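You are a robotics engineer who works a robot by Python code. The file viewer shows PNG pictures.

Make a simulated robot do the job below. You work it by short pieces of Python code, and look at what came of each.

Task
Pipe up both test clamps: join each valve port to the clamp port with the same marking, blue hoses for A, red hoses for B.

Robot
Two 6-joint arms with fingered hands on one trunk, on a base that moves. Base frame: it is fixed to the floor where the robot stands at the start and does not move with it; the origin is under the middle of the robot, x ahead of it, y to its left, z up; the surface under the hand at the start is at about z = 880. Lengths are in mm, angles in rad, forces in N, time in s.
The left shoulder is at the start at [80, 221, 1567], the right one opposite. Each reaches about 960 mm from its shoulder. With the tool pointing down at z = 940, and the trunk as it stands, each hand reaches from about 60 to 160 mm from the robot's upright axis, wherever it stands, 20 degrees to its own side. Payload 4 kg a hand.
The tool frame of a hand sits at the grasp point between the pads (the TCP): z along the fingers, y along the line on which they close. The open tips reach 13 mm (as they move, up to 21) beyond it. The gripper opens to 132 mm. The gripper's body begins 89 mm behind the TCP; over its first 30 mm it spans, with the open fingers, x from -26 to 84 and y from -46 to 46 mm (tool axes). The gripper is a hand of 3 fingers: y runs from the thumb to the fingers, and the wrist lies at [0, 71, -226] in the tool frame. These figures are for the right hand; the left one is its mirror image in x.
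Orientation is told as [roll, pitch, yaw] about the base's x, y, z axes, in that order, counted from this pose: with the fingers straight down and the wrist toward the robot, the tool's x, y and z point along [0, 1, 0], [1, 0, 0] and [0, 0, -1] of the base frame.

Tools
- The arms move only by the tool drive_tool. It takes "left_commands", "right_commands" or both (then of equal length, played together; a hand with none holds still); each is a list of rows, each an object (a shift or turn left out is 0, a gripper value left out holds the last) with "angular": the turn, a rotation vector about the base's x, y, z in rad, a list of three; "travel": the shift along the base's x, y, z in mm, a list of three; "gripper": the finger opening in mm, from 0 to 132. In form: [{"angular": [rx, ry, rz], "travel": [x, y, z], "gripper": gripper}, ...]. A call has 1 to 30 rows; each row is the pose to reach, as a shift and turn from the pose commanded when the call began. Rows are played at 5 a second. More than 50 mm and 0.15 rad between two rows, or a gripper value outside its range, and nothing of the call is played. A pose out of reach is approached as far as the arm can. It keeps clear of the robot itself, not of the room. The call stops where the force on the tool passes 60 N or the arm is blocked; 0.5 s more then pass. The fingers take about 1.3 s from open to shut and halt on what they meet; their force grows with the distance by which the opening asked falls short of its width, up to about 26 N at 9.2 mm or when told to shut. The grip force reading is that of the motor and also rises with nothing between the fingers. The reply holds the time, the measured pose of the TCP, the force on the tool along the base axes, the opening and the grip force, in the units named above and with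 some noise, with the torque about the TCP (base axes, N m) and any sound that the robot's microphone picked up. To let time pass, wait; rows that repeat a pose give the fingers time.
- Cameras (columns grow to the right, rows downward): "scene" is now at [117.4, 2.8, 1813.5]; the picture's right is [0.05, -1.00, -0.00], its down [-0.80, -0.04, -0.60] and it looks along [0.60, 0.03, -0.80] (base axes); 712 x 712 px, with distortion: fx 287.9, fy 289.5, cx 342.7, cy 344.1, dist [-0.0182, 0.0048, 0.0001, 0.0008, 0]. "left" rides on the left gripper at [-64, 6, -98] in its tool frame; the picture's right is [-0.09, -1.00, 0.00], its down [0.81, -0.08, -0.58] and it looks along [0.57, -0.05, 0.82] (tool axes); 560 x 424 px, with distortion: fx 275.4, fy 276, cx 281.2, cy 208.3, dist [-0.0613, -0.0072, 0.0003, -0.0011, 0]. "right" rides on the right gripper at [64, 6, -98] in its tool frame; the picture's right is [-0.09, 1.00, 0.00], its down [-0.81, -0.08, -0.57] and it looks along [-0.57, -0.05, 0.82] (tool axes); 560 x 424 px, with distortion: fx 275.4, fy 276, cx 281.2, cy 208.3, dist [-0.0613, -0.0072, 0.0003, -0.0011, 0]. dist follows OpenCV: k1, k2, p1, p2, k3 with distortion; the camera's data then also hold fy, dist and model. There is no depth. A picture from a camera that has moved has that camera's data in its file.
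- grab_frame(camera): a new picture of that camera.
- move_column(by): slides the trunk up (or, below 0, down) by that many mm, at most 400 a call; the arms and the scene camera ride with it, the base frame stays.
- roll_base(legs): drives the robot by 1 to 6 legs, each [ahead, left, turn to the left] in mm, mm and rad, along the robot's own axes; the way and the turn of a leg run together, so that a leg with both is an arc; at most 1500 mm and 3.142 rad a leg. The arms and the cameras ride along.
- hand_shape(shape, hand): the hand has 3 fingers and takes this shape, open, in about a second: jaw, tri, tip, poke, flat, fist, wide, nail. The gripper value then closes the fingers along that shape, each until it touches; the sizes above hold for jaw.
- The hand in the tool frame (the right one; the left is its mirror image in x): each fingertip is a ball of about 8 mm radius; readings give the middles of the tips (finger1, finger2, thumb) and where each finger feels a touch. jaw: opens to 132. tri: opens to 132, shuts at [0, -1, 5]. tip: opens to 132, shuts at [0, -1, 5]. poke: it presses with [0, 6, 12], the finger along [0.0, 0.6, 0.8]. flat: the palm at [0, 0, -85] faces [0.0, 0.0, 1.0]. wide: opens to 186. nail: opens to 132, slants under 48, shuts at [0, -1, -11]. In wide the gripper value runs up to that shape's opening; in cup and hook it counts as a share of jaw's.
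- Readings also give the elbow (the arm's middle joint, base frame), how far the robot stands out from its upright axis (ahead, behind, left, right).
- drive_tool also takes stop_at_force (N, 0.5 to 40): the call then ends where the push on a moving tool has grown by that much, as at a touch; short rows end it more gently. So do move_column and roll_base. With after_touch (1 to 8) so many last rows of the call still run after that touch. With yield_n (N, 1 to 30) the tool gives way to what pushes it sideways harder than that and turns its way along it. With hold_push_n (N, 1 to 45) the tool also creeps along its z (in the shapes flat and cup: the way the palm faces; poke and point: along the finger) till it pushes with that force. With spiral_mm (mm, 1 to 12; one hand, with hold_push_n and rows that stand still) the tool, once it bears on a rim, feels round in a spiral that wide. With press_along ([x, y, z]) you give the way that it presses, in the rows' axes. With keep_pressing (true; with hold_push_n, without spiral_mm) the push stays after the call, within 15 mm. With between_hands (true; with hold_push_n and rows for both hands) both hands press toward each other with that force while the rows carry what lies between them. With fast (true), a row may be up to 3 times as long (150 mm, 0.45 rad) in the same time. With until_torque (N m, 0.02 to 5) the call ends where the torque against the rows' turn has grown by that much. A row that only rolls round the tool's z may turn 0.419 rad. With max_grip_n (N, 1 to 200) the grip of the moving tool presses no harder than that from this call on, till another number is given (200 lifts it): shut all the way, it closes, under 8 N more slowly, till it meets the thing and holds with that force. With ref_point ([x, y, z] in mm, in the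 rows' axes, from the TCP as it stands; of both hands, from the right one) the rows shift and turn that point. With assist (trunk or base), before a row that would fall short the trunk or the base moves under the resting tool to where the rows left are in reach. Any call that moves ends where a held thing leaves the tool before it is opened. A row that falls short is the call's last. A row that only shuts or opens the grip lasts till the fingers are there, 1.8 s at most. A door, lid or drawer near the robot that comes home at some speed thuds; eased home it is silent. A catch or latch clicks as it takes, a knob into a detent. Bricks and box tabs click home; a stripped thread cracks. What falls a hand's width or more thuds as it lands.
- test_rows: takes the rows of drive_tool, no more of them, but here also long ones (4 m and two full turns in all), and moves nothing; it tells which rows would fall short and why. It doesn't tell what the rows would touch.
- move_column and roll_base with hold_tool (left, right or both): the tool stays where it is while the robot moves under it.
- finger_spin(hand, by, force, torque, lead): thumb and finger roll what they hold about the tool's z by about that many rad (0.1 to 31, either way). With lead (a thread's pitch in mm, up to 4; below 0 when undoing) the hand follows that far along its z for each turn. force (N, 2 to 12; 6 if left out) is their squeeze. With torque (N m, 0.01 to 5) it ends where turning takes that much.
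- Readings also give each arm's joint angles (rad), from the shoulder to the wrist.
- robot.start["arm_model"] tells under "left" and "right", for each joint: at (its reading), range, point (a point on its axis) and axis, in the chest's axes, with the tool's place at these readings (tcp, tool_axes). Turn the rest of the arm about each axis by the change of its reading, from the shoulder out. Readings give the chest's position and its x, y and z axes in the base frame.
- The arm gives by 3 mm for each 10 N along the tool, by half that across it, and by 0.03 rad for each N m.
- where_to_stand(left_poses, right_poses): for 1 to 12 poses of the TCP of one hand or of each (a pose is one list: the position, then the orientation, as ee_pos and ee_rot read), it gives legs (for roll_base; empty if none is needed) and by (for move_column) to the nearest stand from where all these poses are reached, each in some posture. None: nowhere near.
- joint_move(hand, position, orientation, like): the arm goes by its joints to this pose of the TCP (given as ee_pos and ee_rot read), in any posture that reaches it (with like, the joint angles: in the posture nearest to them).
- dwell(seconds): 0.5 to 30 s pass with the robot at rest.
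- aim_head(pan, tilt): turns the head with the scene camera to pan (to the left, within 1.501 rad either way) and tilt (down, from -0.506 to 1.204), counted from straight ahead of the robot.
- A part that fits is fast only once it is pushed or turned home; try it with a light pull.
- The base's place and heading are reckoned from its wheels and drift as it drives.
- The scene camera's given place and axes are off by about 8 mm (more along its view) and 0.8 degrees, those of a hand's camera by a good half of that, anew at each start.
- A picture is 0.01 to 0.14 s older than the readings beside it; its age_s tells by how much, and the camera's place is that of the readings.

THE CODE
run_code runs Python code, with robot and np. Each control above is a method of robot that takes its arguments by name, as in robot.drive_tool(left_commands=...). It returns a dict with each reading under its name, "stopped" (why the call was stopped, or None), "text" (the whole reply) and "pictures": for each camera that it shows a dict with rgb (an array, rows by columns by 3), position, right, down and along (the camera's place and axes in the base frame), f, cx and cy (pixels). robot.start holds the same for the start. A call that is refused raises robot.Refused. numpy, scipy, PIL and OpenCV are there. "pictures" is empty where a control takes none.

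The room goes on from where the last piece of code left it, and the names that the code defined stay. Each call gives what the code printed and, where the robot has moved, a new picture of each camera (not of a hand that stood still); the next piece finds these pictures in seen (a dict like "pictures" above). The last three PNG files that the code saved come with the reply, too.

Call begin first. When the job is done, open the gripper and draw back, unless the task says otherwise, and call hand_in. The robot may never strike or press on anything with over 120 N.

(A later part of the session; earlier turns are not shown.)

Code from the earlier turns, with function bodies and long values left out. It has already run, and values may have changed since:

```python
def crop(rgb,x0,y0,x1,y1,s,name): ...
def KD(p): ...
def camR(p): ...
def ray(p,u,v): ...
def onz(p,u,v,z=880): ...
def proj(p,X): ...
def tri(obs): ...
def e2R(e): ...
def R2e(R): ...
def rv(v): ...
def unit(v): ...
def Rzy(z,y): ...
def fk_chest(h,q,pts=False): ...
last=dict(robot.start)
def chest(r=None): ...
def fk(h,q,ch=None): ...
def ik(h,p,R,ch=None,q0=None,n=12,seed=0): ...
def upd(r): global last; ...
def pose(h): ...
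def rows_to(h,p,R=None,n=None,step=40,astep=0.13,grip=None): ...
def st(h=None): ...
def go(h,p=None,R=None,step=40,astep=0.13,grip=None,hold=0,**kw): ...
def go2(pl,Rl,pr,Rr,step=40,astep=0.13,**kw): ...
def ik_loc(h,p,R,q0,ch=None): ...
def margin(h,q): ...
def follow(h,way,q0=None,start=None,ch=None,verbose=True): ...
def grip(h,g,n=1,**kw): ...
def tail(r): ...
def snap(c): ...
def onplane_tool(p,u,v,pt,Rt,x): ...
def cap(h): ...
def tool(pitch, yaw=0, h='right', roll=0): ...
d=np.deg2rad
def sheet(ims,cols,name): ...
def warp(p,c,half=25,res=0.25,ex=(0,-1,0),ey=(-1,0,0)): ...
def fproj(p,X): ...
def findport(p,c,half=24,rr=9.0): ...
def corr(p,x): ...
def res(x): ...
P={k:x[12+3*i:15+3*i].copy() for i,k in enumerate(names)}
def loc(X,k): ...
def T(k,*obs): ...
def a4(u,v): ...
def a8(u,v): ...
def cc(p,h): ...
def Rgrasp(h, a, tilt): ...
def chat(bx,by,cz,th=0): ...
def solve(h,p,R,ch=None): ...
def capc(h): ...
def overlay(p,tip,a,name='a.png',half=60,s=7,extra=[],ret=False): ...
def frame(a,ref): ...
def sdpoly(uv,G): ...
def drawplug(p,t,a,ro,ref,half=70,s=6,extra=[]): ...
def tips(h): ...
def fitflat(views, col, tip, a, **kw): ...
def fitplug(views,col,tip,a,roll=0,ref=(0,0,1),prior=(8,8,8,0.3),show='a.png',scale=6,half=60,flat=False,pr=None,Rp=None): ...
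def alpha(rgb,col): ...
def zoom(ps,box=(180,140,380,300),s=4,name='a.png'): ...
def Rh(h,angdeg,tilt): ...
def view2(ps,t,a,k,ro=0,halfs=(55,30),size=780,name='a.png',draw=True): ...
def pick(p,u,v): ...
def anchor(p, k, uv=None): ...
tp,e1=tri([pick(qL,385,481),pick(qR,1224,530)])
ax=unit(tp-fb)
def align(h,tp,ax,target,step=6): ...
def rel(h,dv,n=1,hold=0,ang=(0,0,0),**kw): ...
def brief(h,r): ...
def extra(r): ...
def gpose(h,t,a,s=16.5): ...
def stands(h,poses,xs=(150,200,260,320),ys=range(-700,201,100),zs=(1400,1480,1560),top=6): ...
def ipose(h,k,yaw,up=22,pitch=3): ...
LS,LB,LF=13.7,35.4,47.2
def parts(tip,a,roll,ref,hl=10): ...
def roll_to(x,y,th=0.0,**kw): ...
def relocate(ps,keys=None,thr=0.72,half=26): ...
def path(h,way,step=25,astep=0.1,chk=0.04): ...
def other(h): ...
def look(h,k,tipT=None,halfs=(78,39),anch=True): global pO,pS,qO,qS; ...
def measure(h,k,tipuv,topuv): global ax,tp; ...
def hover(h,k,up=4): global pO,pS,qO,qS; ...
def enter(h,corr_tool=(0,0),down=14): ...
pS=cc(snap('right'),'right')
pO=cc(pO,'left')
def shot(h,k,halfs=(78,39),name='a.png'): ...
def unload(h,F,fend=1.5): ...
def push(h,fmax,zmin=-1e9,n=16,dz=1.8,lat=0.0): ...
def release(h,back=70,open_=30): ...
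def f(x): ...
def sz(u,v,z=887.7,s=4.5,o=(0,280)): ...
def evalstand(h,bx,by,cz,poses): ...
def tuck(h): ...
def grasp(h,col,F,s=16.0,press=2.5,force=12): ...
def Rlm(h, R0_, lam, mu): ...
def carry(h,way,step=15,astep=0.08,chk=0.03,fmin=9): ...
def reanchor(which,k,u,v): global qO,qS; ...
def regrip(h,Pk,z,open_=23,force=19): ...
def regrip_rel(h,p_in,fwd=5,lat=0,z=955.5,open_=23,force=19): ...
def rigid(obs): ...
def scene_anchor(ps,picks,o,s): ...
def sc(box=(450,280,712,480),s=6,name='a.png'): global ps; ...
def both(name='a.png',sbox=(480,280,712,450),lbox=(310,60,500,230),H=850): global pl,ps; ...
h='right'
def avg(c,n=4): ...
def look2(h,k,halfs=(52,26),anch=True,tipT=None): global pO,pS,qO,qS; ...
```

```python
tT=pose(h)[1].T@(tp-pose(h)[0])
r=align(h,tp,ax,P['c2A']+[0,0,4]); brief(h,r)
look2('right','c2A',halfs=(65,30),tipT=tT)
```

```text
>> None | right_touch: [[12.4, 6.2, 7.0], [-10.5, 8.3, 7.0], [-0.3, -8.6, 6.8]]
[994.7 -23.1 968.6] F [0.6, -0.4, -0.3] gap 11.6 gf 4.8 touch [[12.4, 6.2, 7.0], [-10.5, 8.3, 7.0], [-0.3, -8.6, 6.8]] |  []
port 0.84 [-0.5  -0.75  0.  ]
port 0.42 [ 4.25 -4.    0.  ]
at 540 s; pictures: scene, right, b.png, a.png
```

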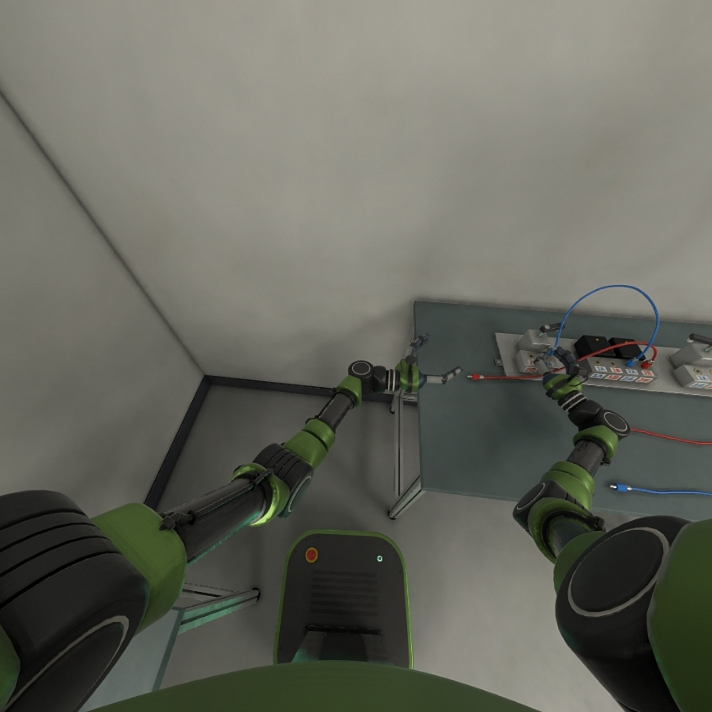

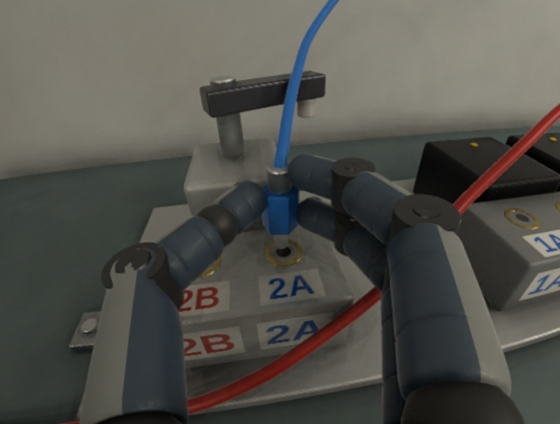

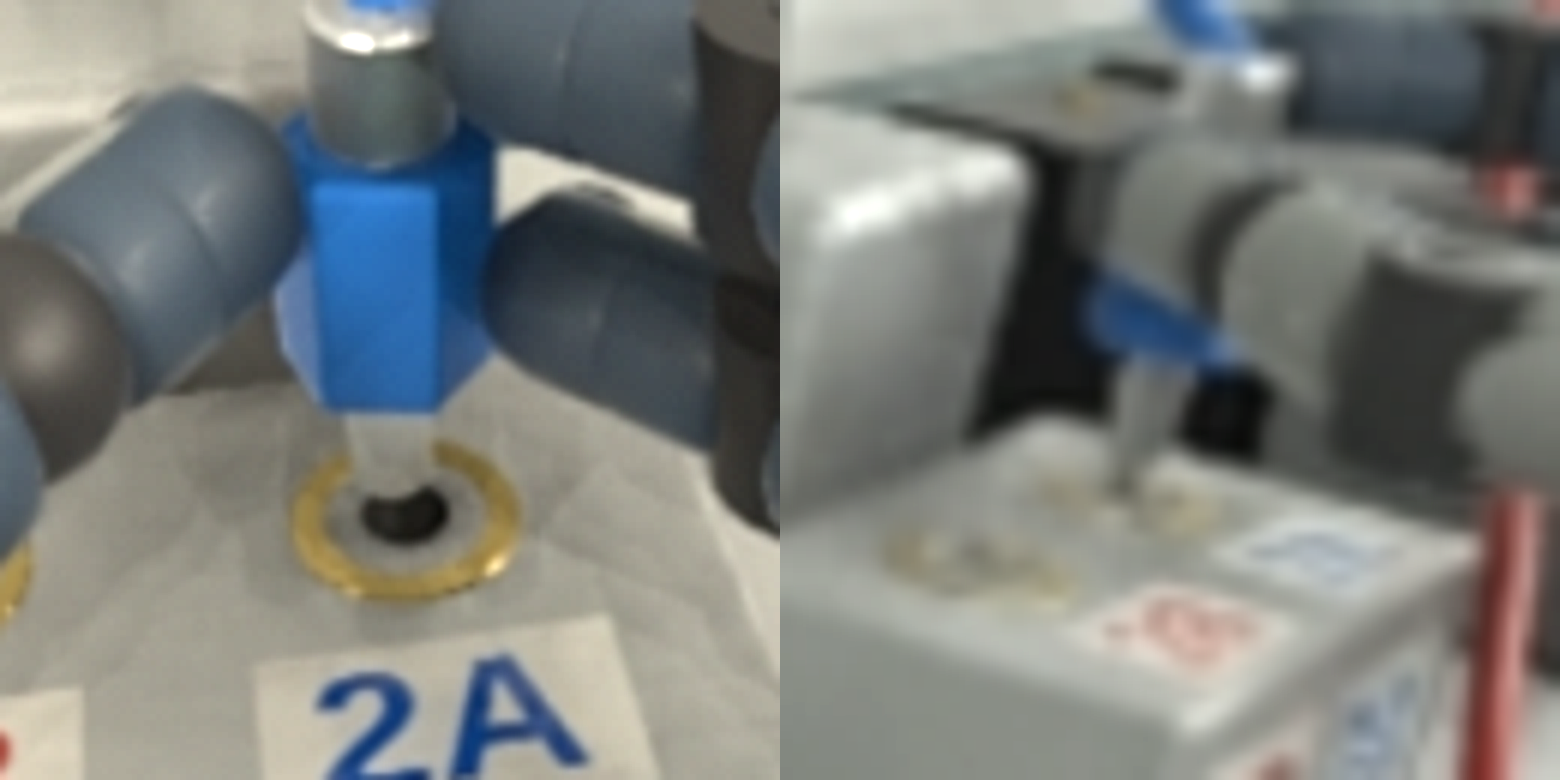

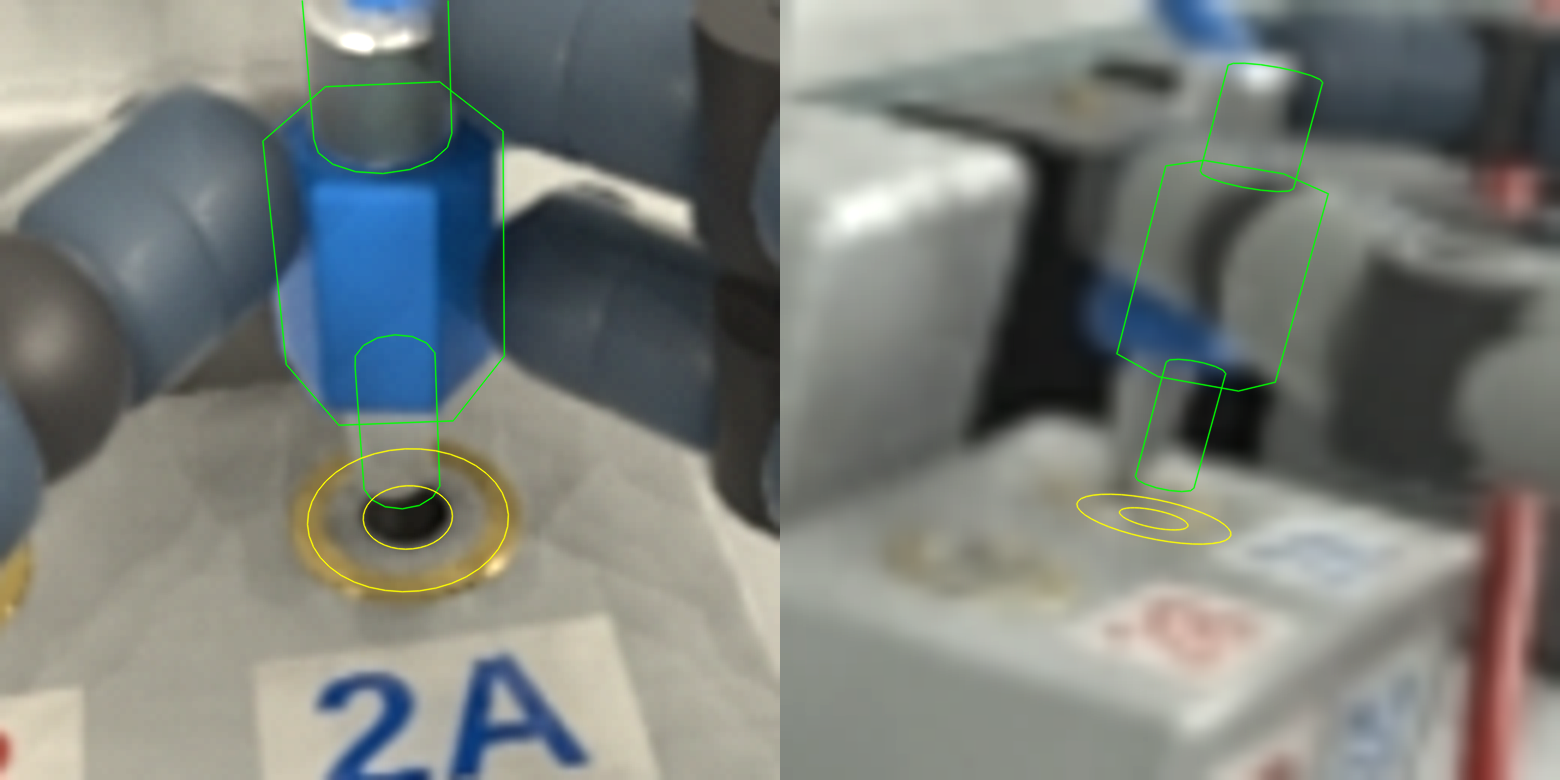

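```python
r=enter(h,(0.7,0),down=14)
shot(h,'c2A',halfs=(65,30))
```

```text
[995.  -22.7 966. ] F [0.8, -0.8, -1.0] gap 11.6 gf 5.2 touch [[11.9, 6.6, 7.2], [-11.4, 8.4, 6.8], [0.3, -8.6, 7.2]] |  []
[995.3 -23.4 960.3] F [0.5, 0.4, -0.7] gap 11.5 gf 5.2 touch [[11.7, 5.8, 6.8], [-10.9, 7.7, 6.7], [-1.2, -9.7, 7.3]] | stopped in row 10 (right hand): the force on the tool changed by as mu []
went down 5.7000000000000455
at 544 s; pictures: scene, right, a.png
```

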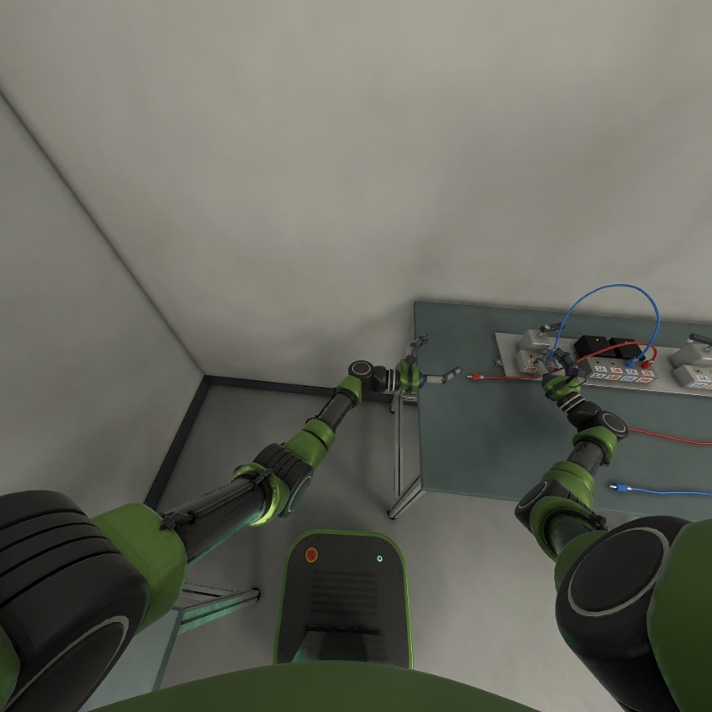

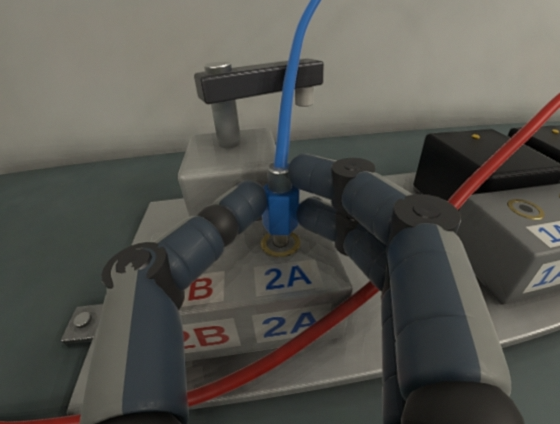

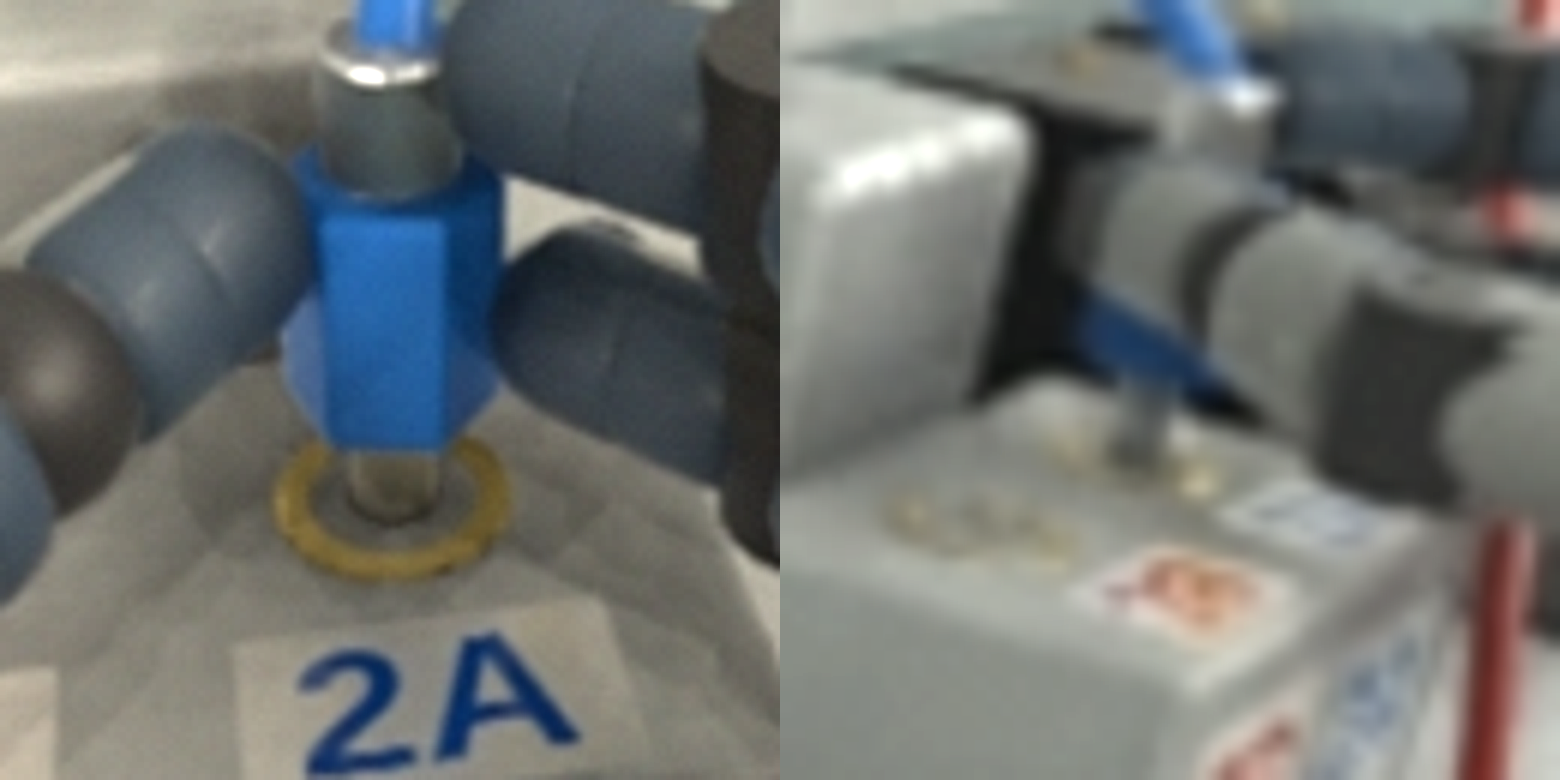

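```python
p_in=pose(h)[0].copy()
heard,F=push(h,9,zmin=950,n=10,dz=1.8)
shot(h,'c2A',halfs=(65,30))
```

```text
[995.1 -23.7 959.5] F [0.12, 0.49, 1.5] gap 11.5 gf 5.2 touch [[12.2, 6.1, 6.8], [-11.0, 8.2, 7.1], [-1.1, -9.5, 6.8]] |  []
[994.5 -23.3 958.6] F [0.22, 0.81, 3.07] gap 11.5 gf 4.7 touch [[12.2, 6.0, 7.4], [-11.5, 7.8, 6.6], [-0.4, -9.3, 6.5]] |  []
[995.  -22.9 956.5] F [-0.37, 1.17, 3.92] gap 11.2 gf 4.5 touch [[11.9, 6.2, 6.5], [-11.3, 8.0, 7.7], [-1.2, -8.0, 7.2]] |  []
[994.9 -22.8 954.9] F [-0.41, 0.85, 3.78] gap 11.1 gf 4.8 touch [[10.9, 6.2, 6.6], [-11.4, 8.6, 8.2], [-0.5, -8.0, 7.2]] |  []
[995.2 -23.3 953.5] F [-0.86, 1.27, 4.63] gap 11.1 gf 5.3 touch [[8.8, 5.2, 7.0], [-10.9, 7.7, 9.4], [-0.7, -8.5, 7.4]] |  []
[995.1 -23.5 953.1] F [-0.78, 1.08, 5.25] gap 11.1 gf 4.6 touch [[9.4, 7.3, 6.9], [-10.8, 8.1, 9.1], [-1.1, -8.1, 7.8]] |  []
[994.3 -23.9 952.1] F [-1.39, 0.94, 7.66] gap 11.1 gf 5.1 touch [[7.8, 6.5, 7.0], [-10.9, 7.2, 8.9], [-1.3, -7.5, 7.1]] |  []
[994.7 -23.9 948. ] F [-2.12, 1.9, 5.64] gap 11.1 gf 4.8 touch [[10.9, 5.9, 8.3], [-9.9, 6.0, 7.8], [-0.9, -7.9, 7.3]] |  []
at 549 s; pictures: scene, right, a.png
```

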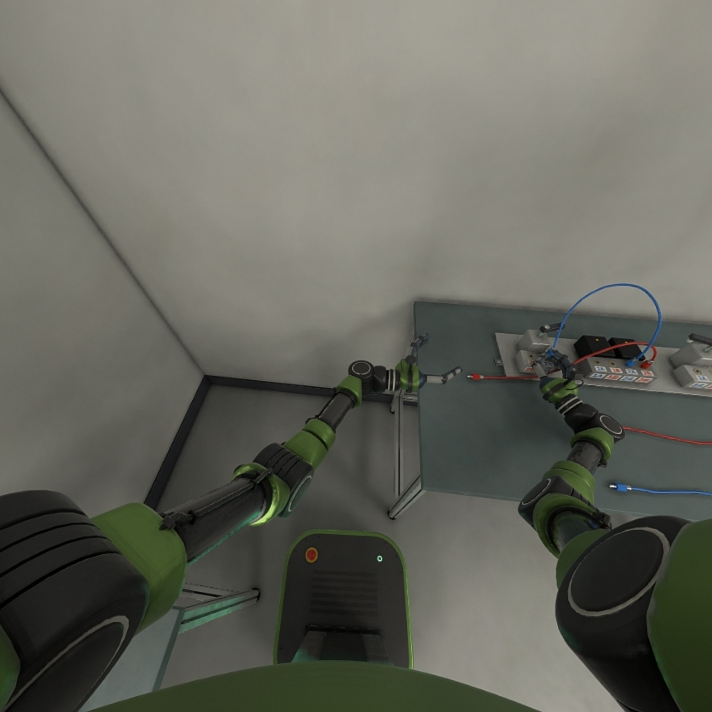

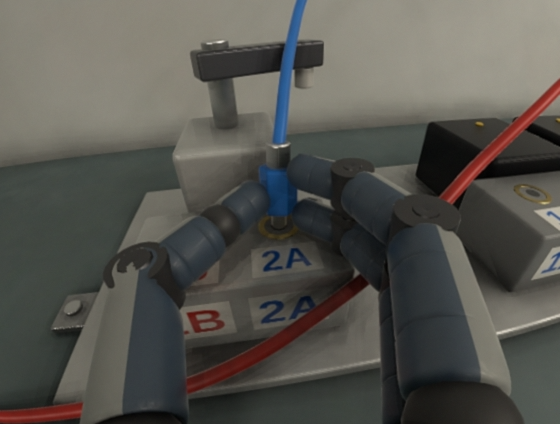

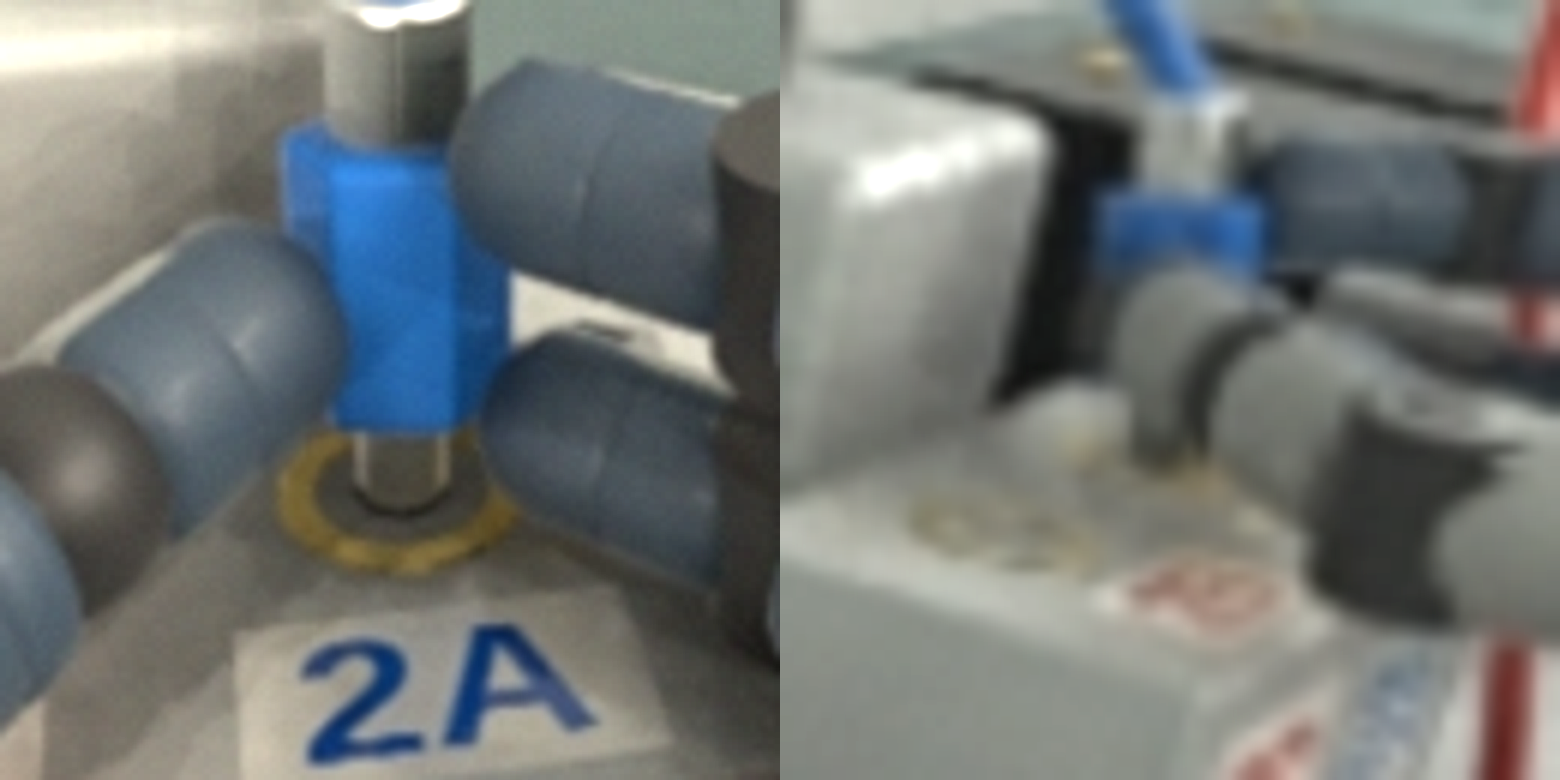

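```python
look2('right','c2A',halfs=(78,39),tipT=np.array([-24,0,8.]))
print(last['right_fingertips'])
```

```text
port 0.34 [-0.25  0.5   0.  ]
port 0.34 [ 4.   -3.25  0.  ]
[[12.1, 11.8, 3.7], [-12.0, 11.5, 5.2], [0.2, -13.9, 4.1]]
at 550 s; pictures: scene, b.png, a.png
```

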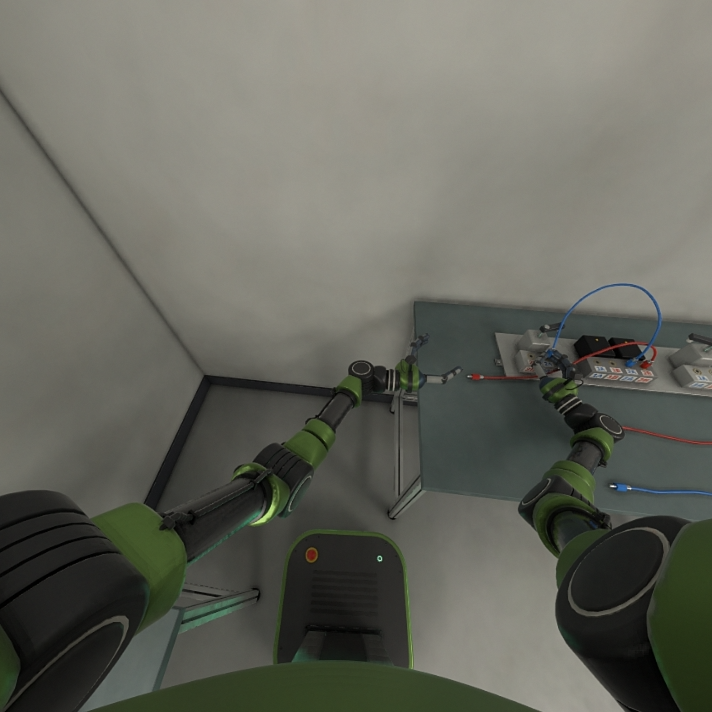

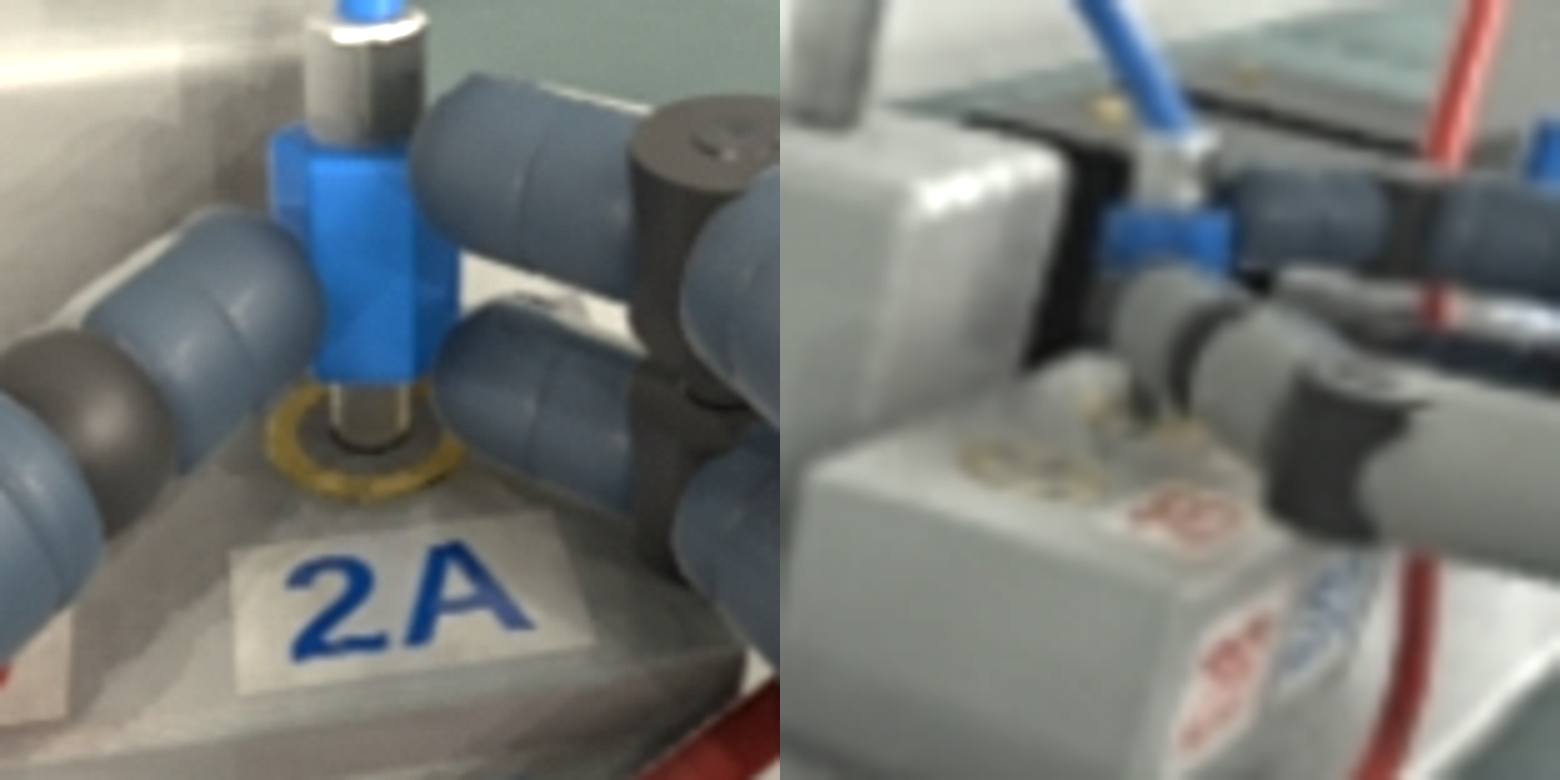

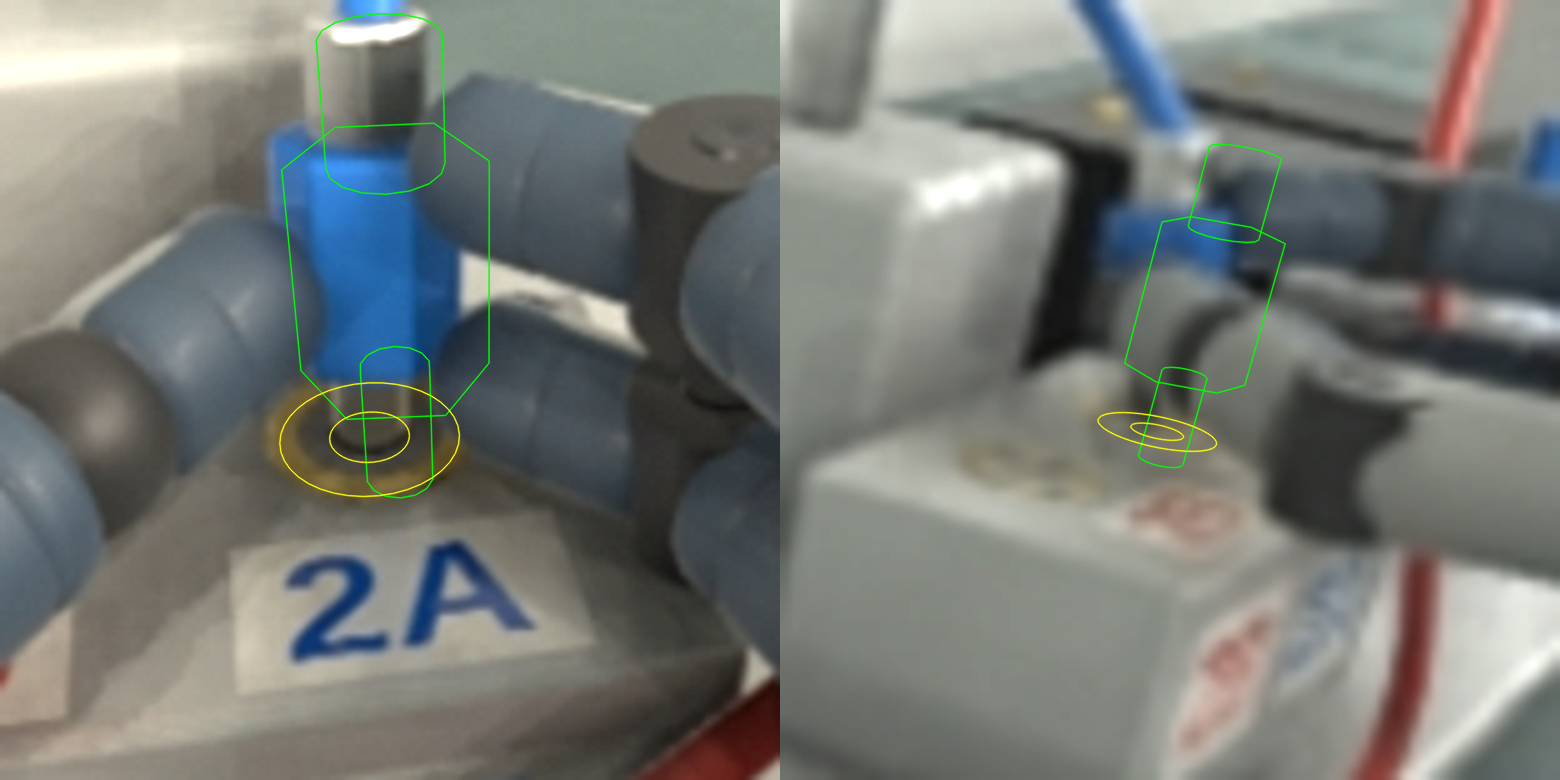

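```python
reanchor('S','c2A',1140,420); reanchor('O','c2A',368,432)
fb,e=tri([pick(qO,366,24),pick(qS,1175,140)]); print(fb-P['c2A'],e,np.linalg.norm(fb-P['c2A']),LS,LB,LF)
pt,Rt=pose(h); print('top in tool',Rt.T@(fb-pt),'port in tool',Rt.T@(P['c2A']-pt))
a=unit(P['c2A']-fb); print(a, np.degrees(np.arccos(-a[2])))
view2([qO,qS],fb+a*46.5,a,'c2A',halfs=(78,39))
```

```text
[ 6.528 -2.968 40.476] [0.4, 0.4] 41.106802473722766 13.7 35.4 47.2
top in tool [21.405  1.334 14.911] port in tool [-18.999  -2.614   8.447]
[-0.159  0.072 -0.985] 10.046843890423272
at 550 s; pictures: a.png
```

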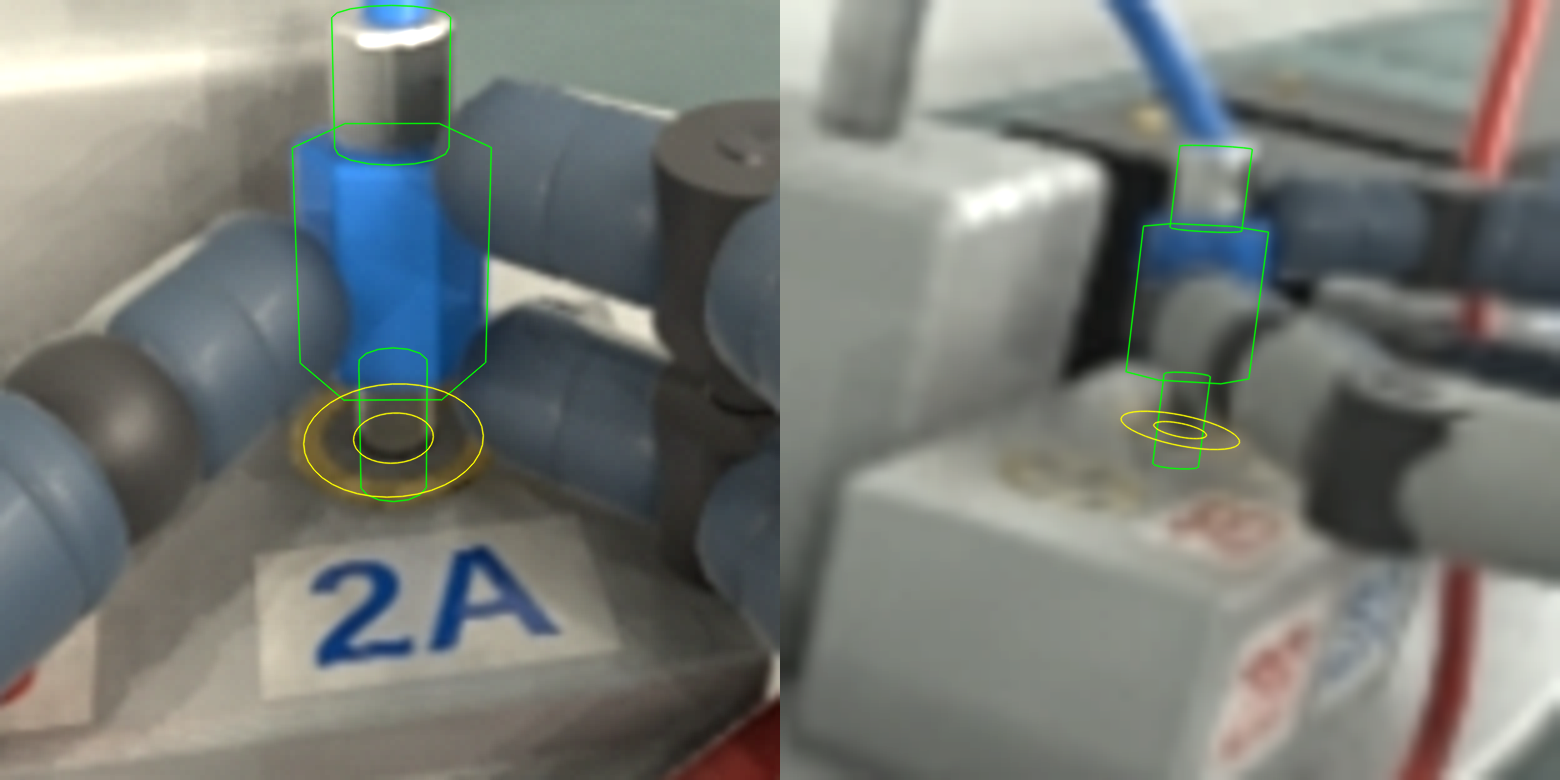

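```python
r=upd(robot.dwell(seconds=0.5)); F=np.array(r['right_mean force']); print(F)
r=rel(h,[0,0,1.0],hold=2); brief(h,r)
r=upd(robot.drive_tool(right_commands=[{'gripper':g_} for g_ in (15,19,22)])); brief(h,r)
look2('right','c2A',halfs=(78,39),tipT=np.array([-24,0,8.]))
```

```text
[-2.96  2.01  5.74]
[994.8 -23.8 947.9] F [-3.19, 1.74, 4.72] gap 11.0 gf 5.4 touch [[11.3, 6.1, 7.5], [-10.4, 5.7, 7.8], [-1.1, -8.4, 7.1]] |  []
[994.6 -23.9 947.7] F [-0.7, 0.46, 0.71] gap 22.8 gf 0.1 touch None |  []
port 0.19 [-0.5  0.5  0. ]
port 0.26 [ 4.25 -4.75  0.  ]
at 554 s; pictures: scene, right, b.png, a.png
```

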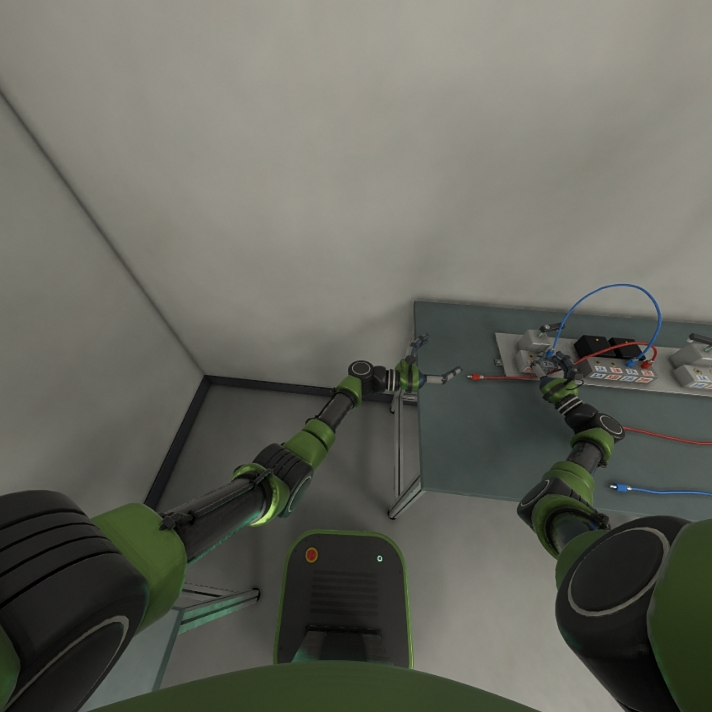

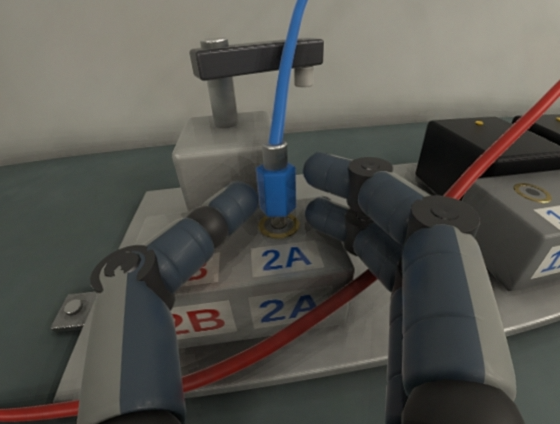

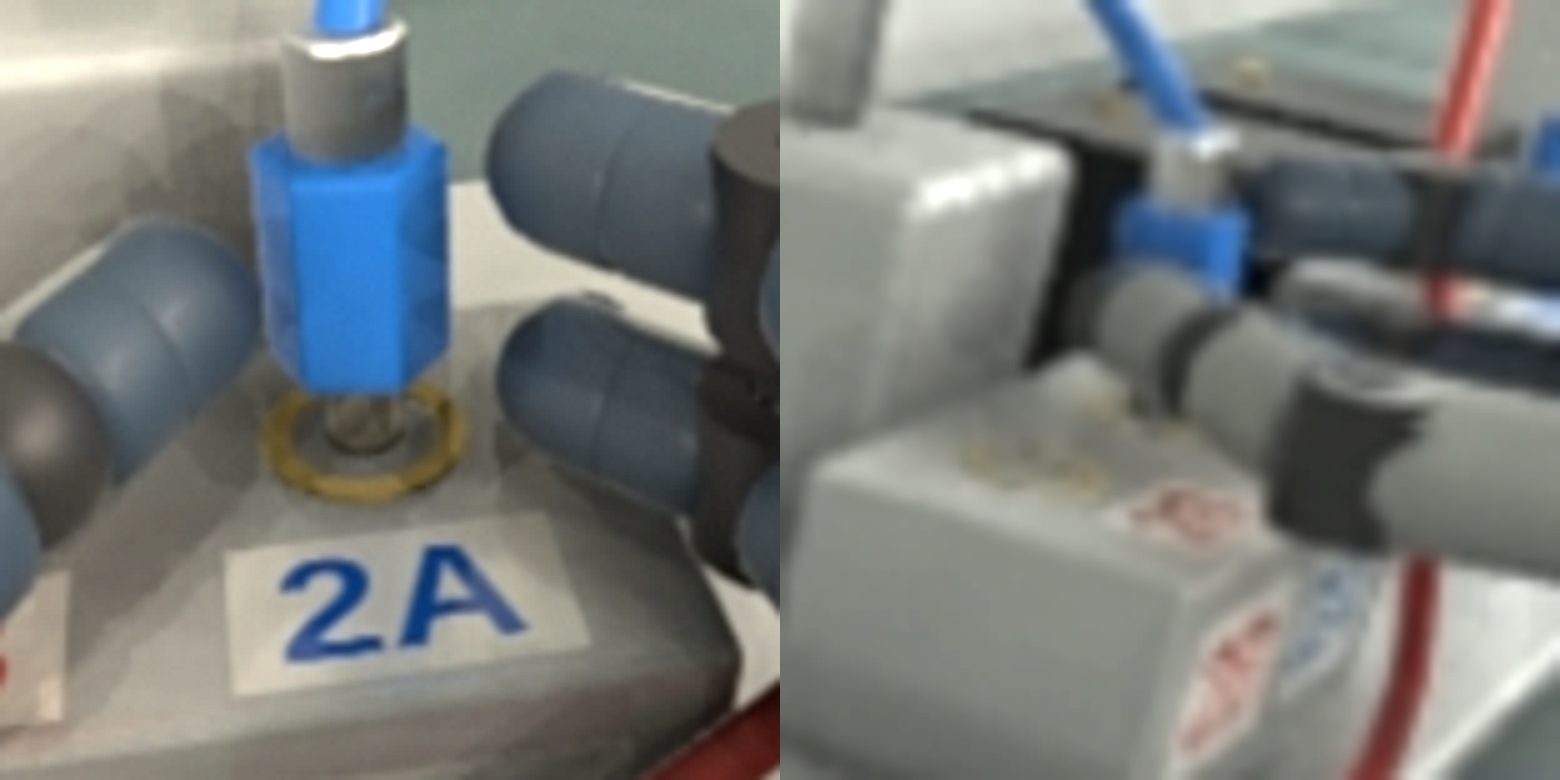

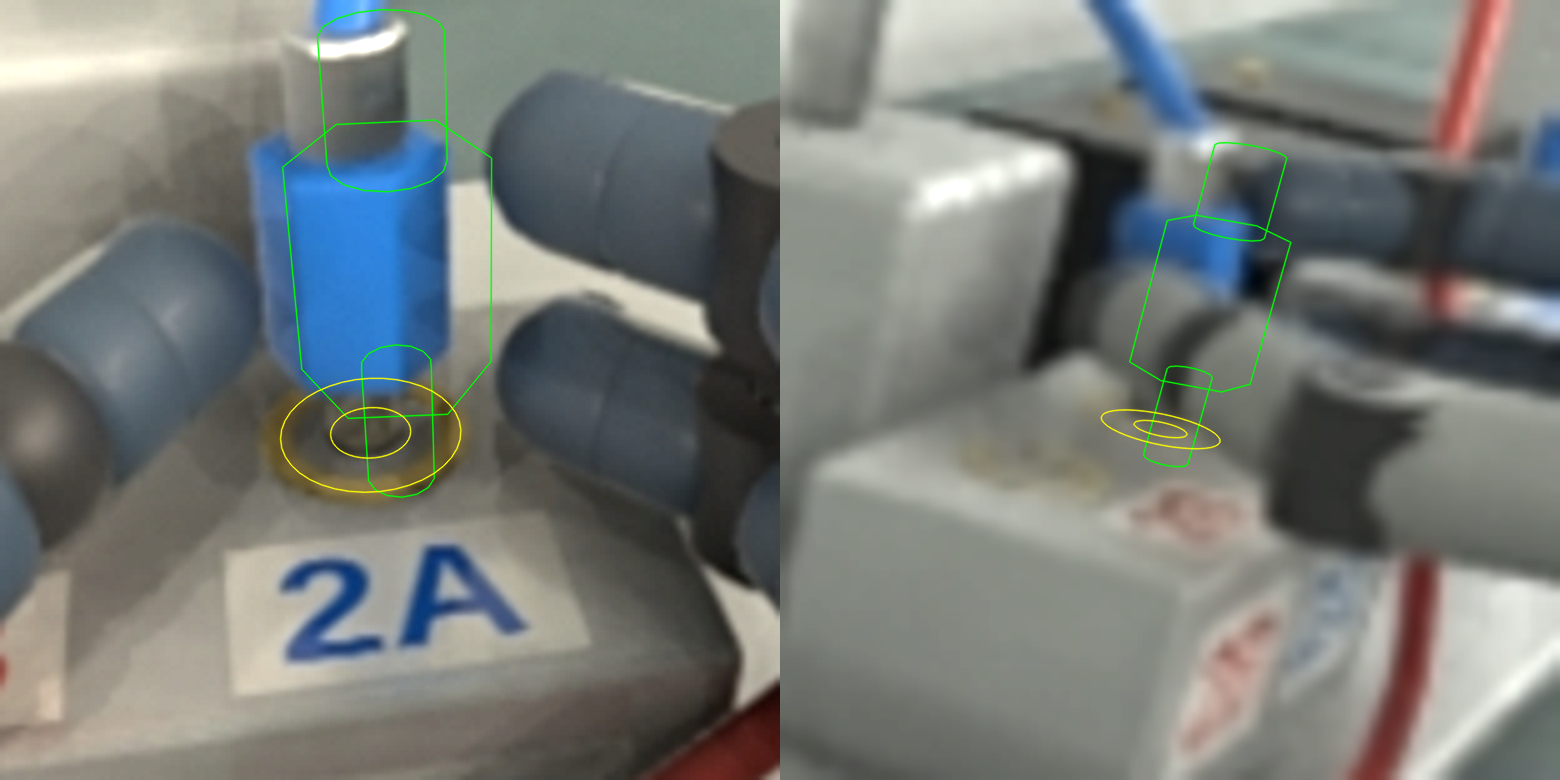

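```python
pt,Rt=pose(h); zh=unit(Rt[:,2]*[1,1,0]); yh=unit(Rt[:,1]*[1,1,0])
r=upd(robot.drive_tool(right_commands=[{'gripper':26}]*2))
tgt=pt+zh*6.5-yh*2.0; tgt[2]=959.5
r=go(h,pt+[0,0,11.5]-yh*2.0,Rt,step=5); r=go(h,tgt,Rt,step=4); brief(h,r)
e=tgt-pose(h)[0]; print(e)
a1=snap(h)
r=upd(robot.drive_tool(right_commands=[{'gripper':0}]*2,max_grip_n=19)); brief(h,r); print(last['right_fingertips'])
shot(h,'c2A')
```

```text
[1002.3  -21.6  959.6] F [-0.8, 0.0, -0.4] gap 27.6 gf 0.0 touch None |  []
[-0.954 -1.456 -0.1  ]
[1002.6  -21.4  959.4] F [-0.12, 0.37, 0.13] gap 14.6 gf 19.1 touch [[12.3, 5.7, 2.5], [-10.9, 8.3, 1.1], [-0.2, -8.2, 1.9]] |  []
[[12.1, 11.8, 3.7], [-11.9, 12.7, 5.2], [-0.2, -14.4, 3.1]]
at 558 s; pictures: scene, right, a.png
```

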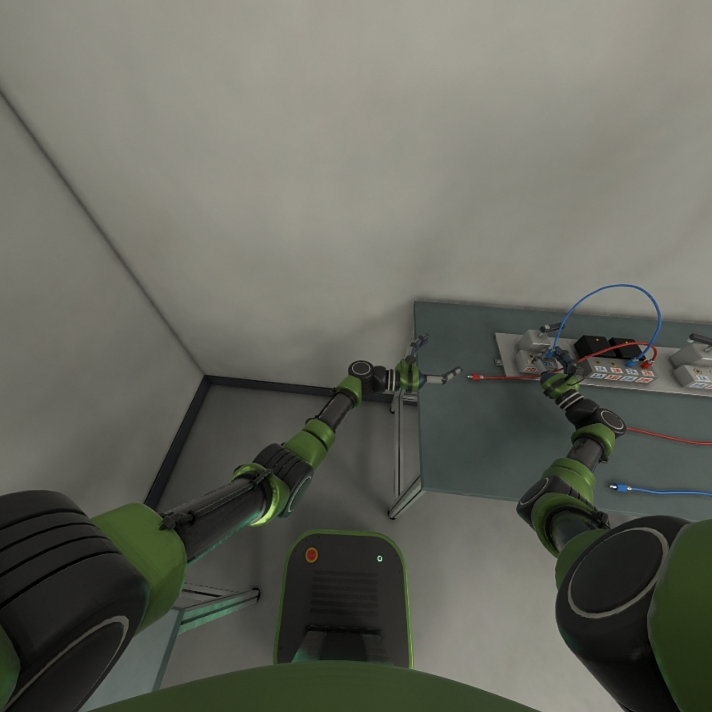

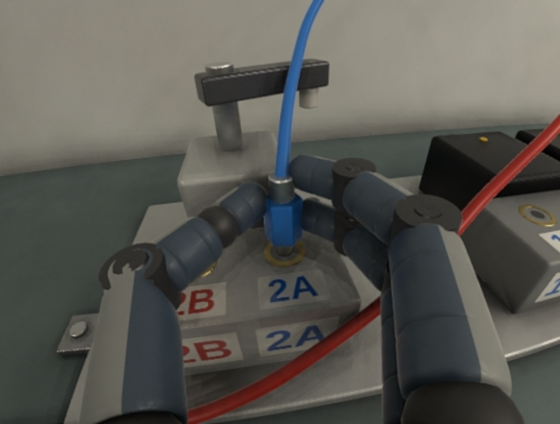

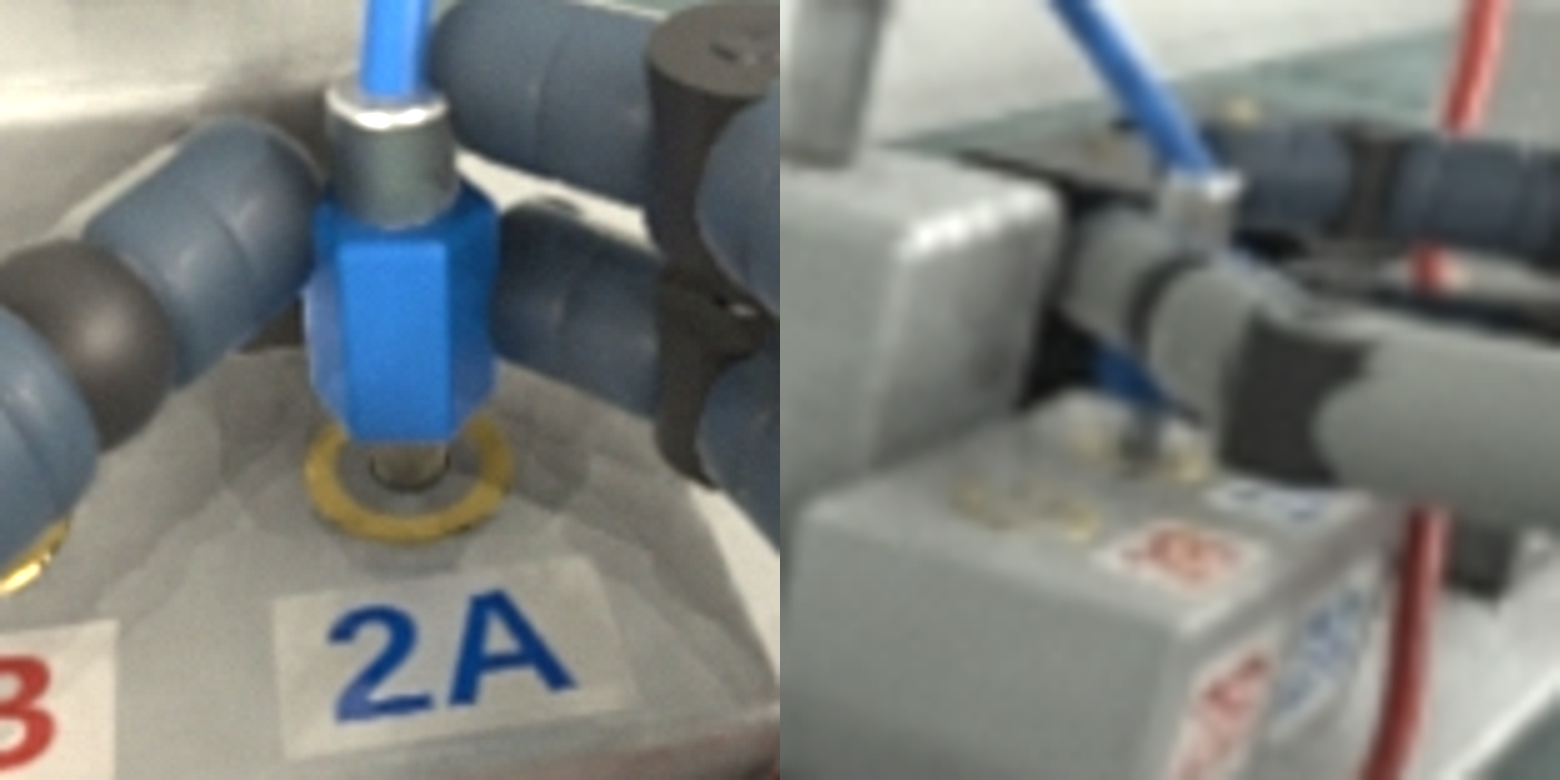

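```python
heard,F=push(h,20,zmin=948.5,n=14,dz=1.8)
print(heard,F)
shot(h,'c2A')
```

```text
[1002.7  -21.6  959.2] F [0.96, 0.96, 2.93] gap 14.7 gf 19.2 touch [[11.8, 5.8, 3.2], [-11.1, 8.2, 2.6], [0.4, -8.0, 1.5]] |  []
[1002.5  -23.2  957.1] F [0.54, 0.83, 3.64] gap 14.6 gf 19.4 touch [[12.4, 6.4, 2.9], [-10.7, 7.4, 2.1], [-0.5, -8.8, 1.8]] |  []
[1002.8  -22.6  956.9] F [1.4, 0.77, 4.59] gap 14.6 gf 19.3 touch [[12.9, 5.8, 3.0], [-10.8, 7.9, 2.0], [0.1, -7.9, 2.4]] |  []
[1002.4  -21.9  955.1] F [0.73, 1.4, 7.29] gap 14.6 gf 19.2 touch [[11.8, 6.1, 3.2], [-10.7, 7.6, 2.3], [0.0, -8.1, 1.4]] |  []
[1002.7  -22.6  954.4] F [1.08, 1.18, 9.19] gap 14.6 gf 19.3 touch [[11.8, 6.1, 2.8], [-11.4, 7.6, 2.5], [0.0, -7.9, 2.0]] |  []
[1002.3  -23.4  953.6] F [0.56, 1.95, 11.07] gap 14.6 gf 18.9 touch [[12.2, 5.7, 3.0], [-11.5, 7.9, 2.1], [0.2, -9.2, 0.7]] |  []
[1002.8  -22.6  953.5] F [0.66, 1.42, 12.99] gap 14.6 gf 19.2 touch [[11.8, 5.7, 3.3], [-10.3, 7.9, 2.4], [1.0, -9.3, 0.7]] |  []
[1003.3  -22.6  953.1] F [0.32, 2.12, 14.35] gap 14.6 gf 19.4 touch [[12.1, 6.2, 2.9], [-10.8, 7.7, 2.6], [0.4, -9.1, 0.5]] |  []
[1003.4  -22.8  948.7] F [-0.11, 2.77, 11.64] gap 14.6 gf 18.0 touch [[12.3, 6.0, 3.5], [-10.9, 8.5, 2.1], [1.0, -8.8, 1.5]] |  [('heard', 'snap')]
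snap [-0.11  2.77 11.64]
at 565 s; pictures: scene, right, a.png
```

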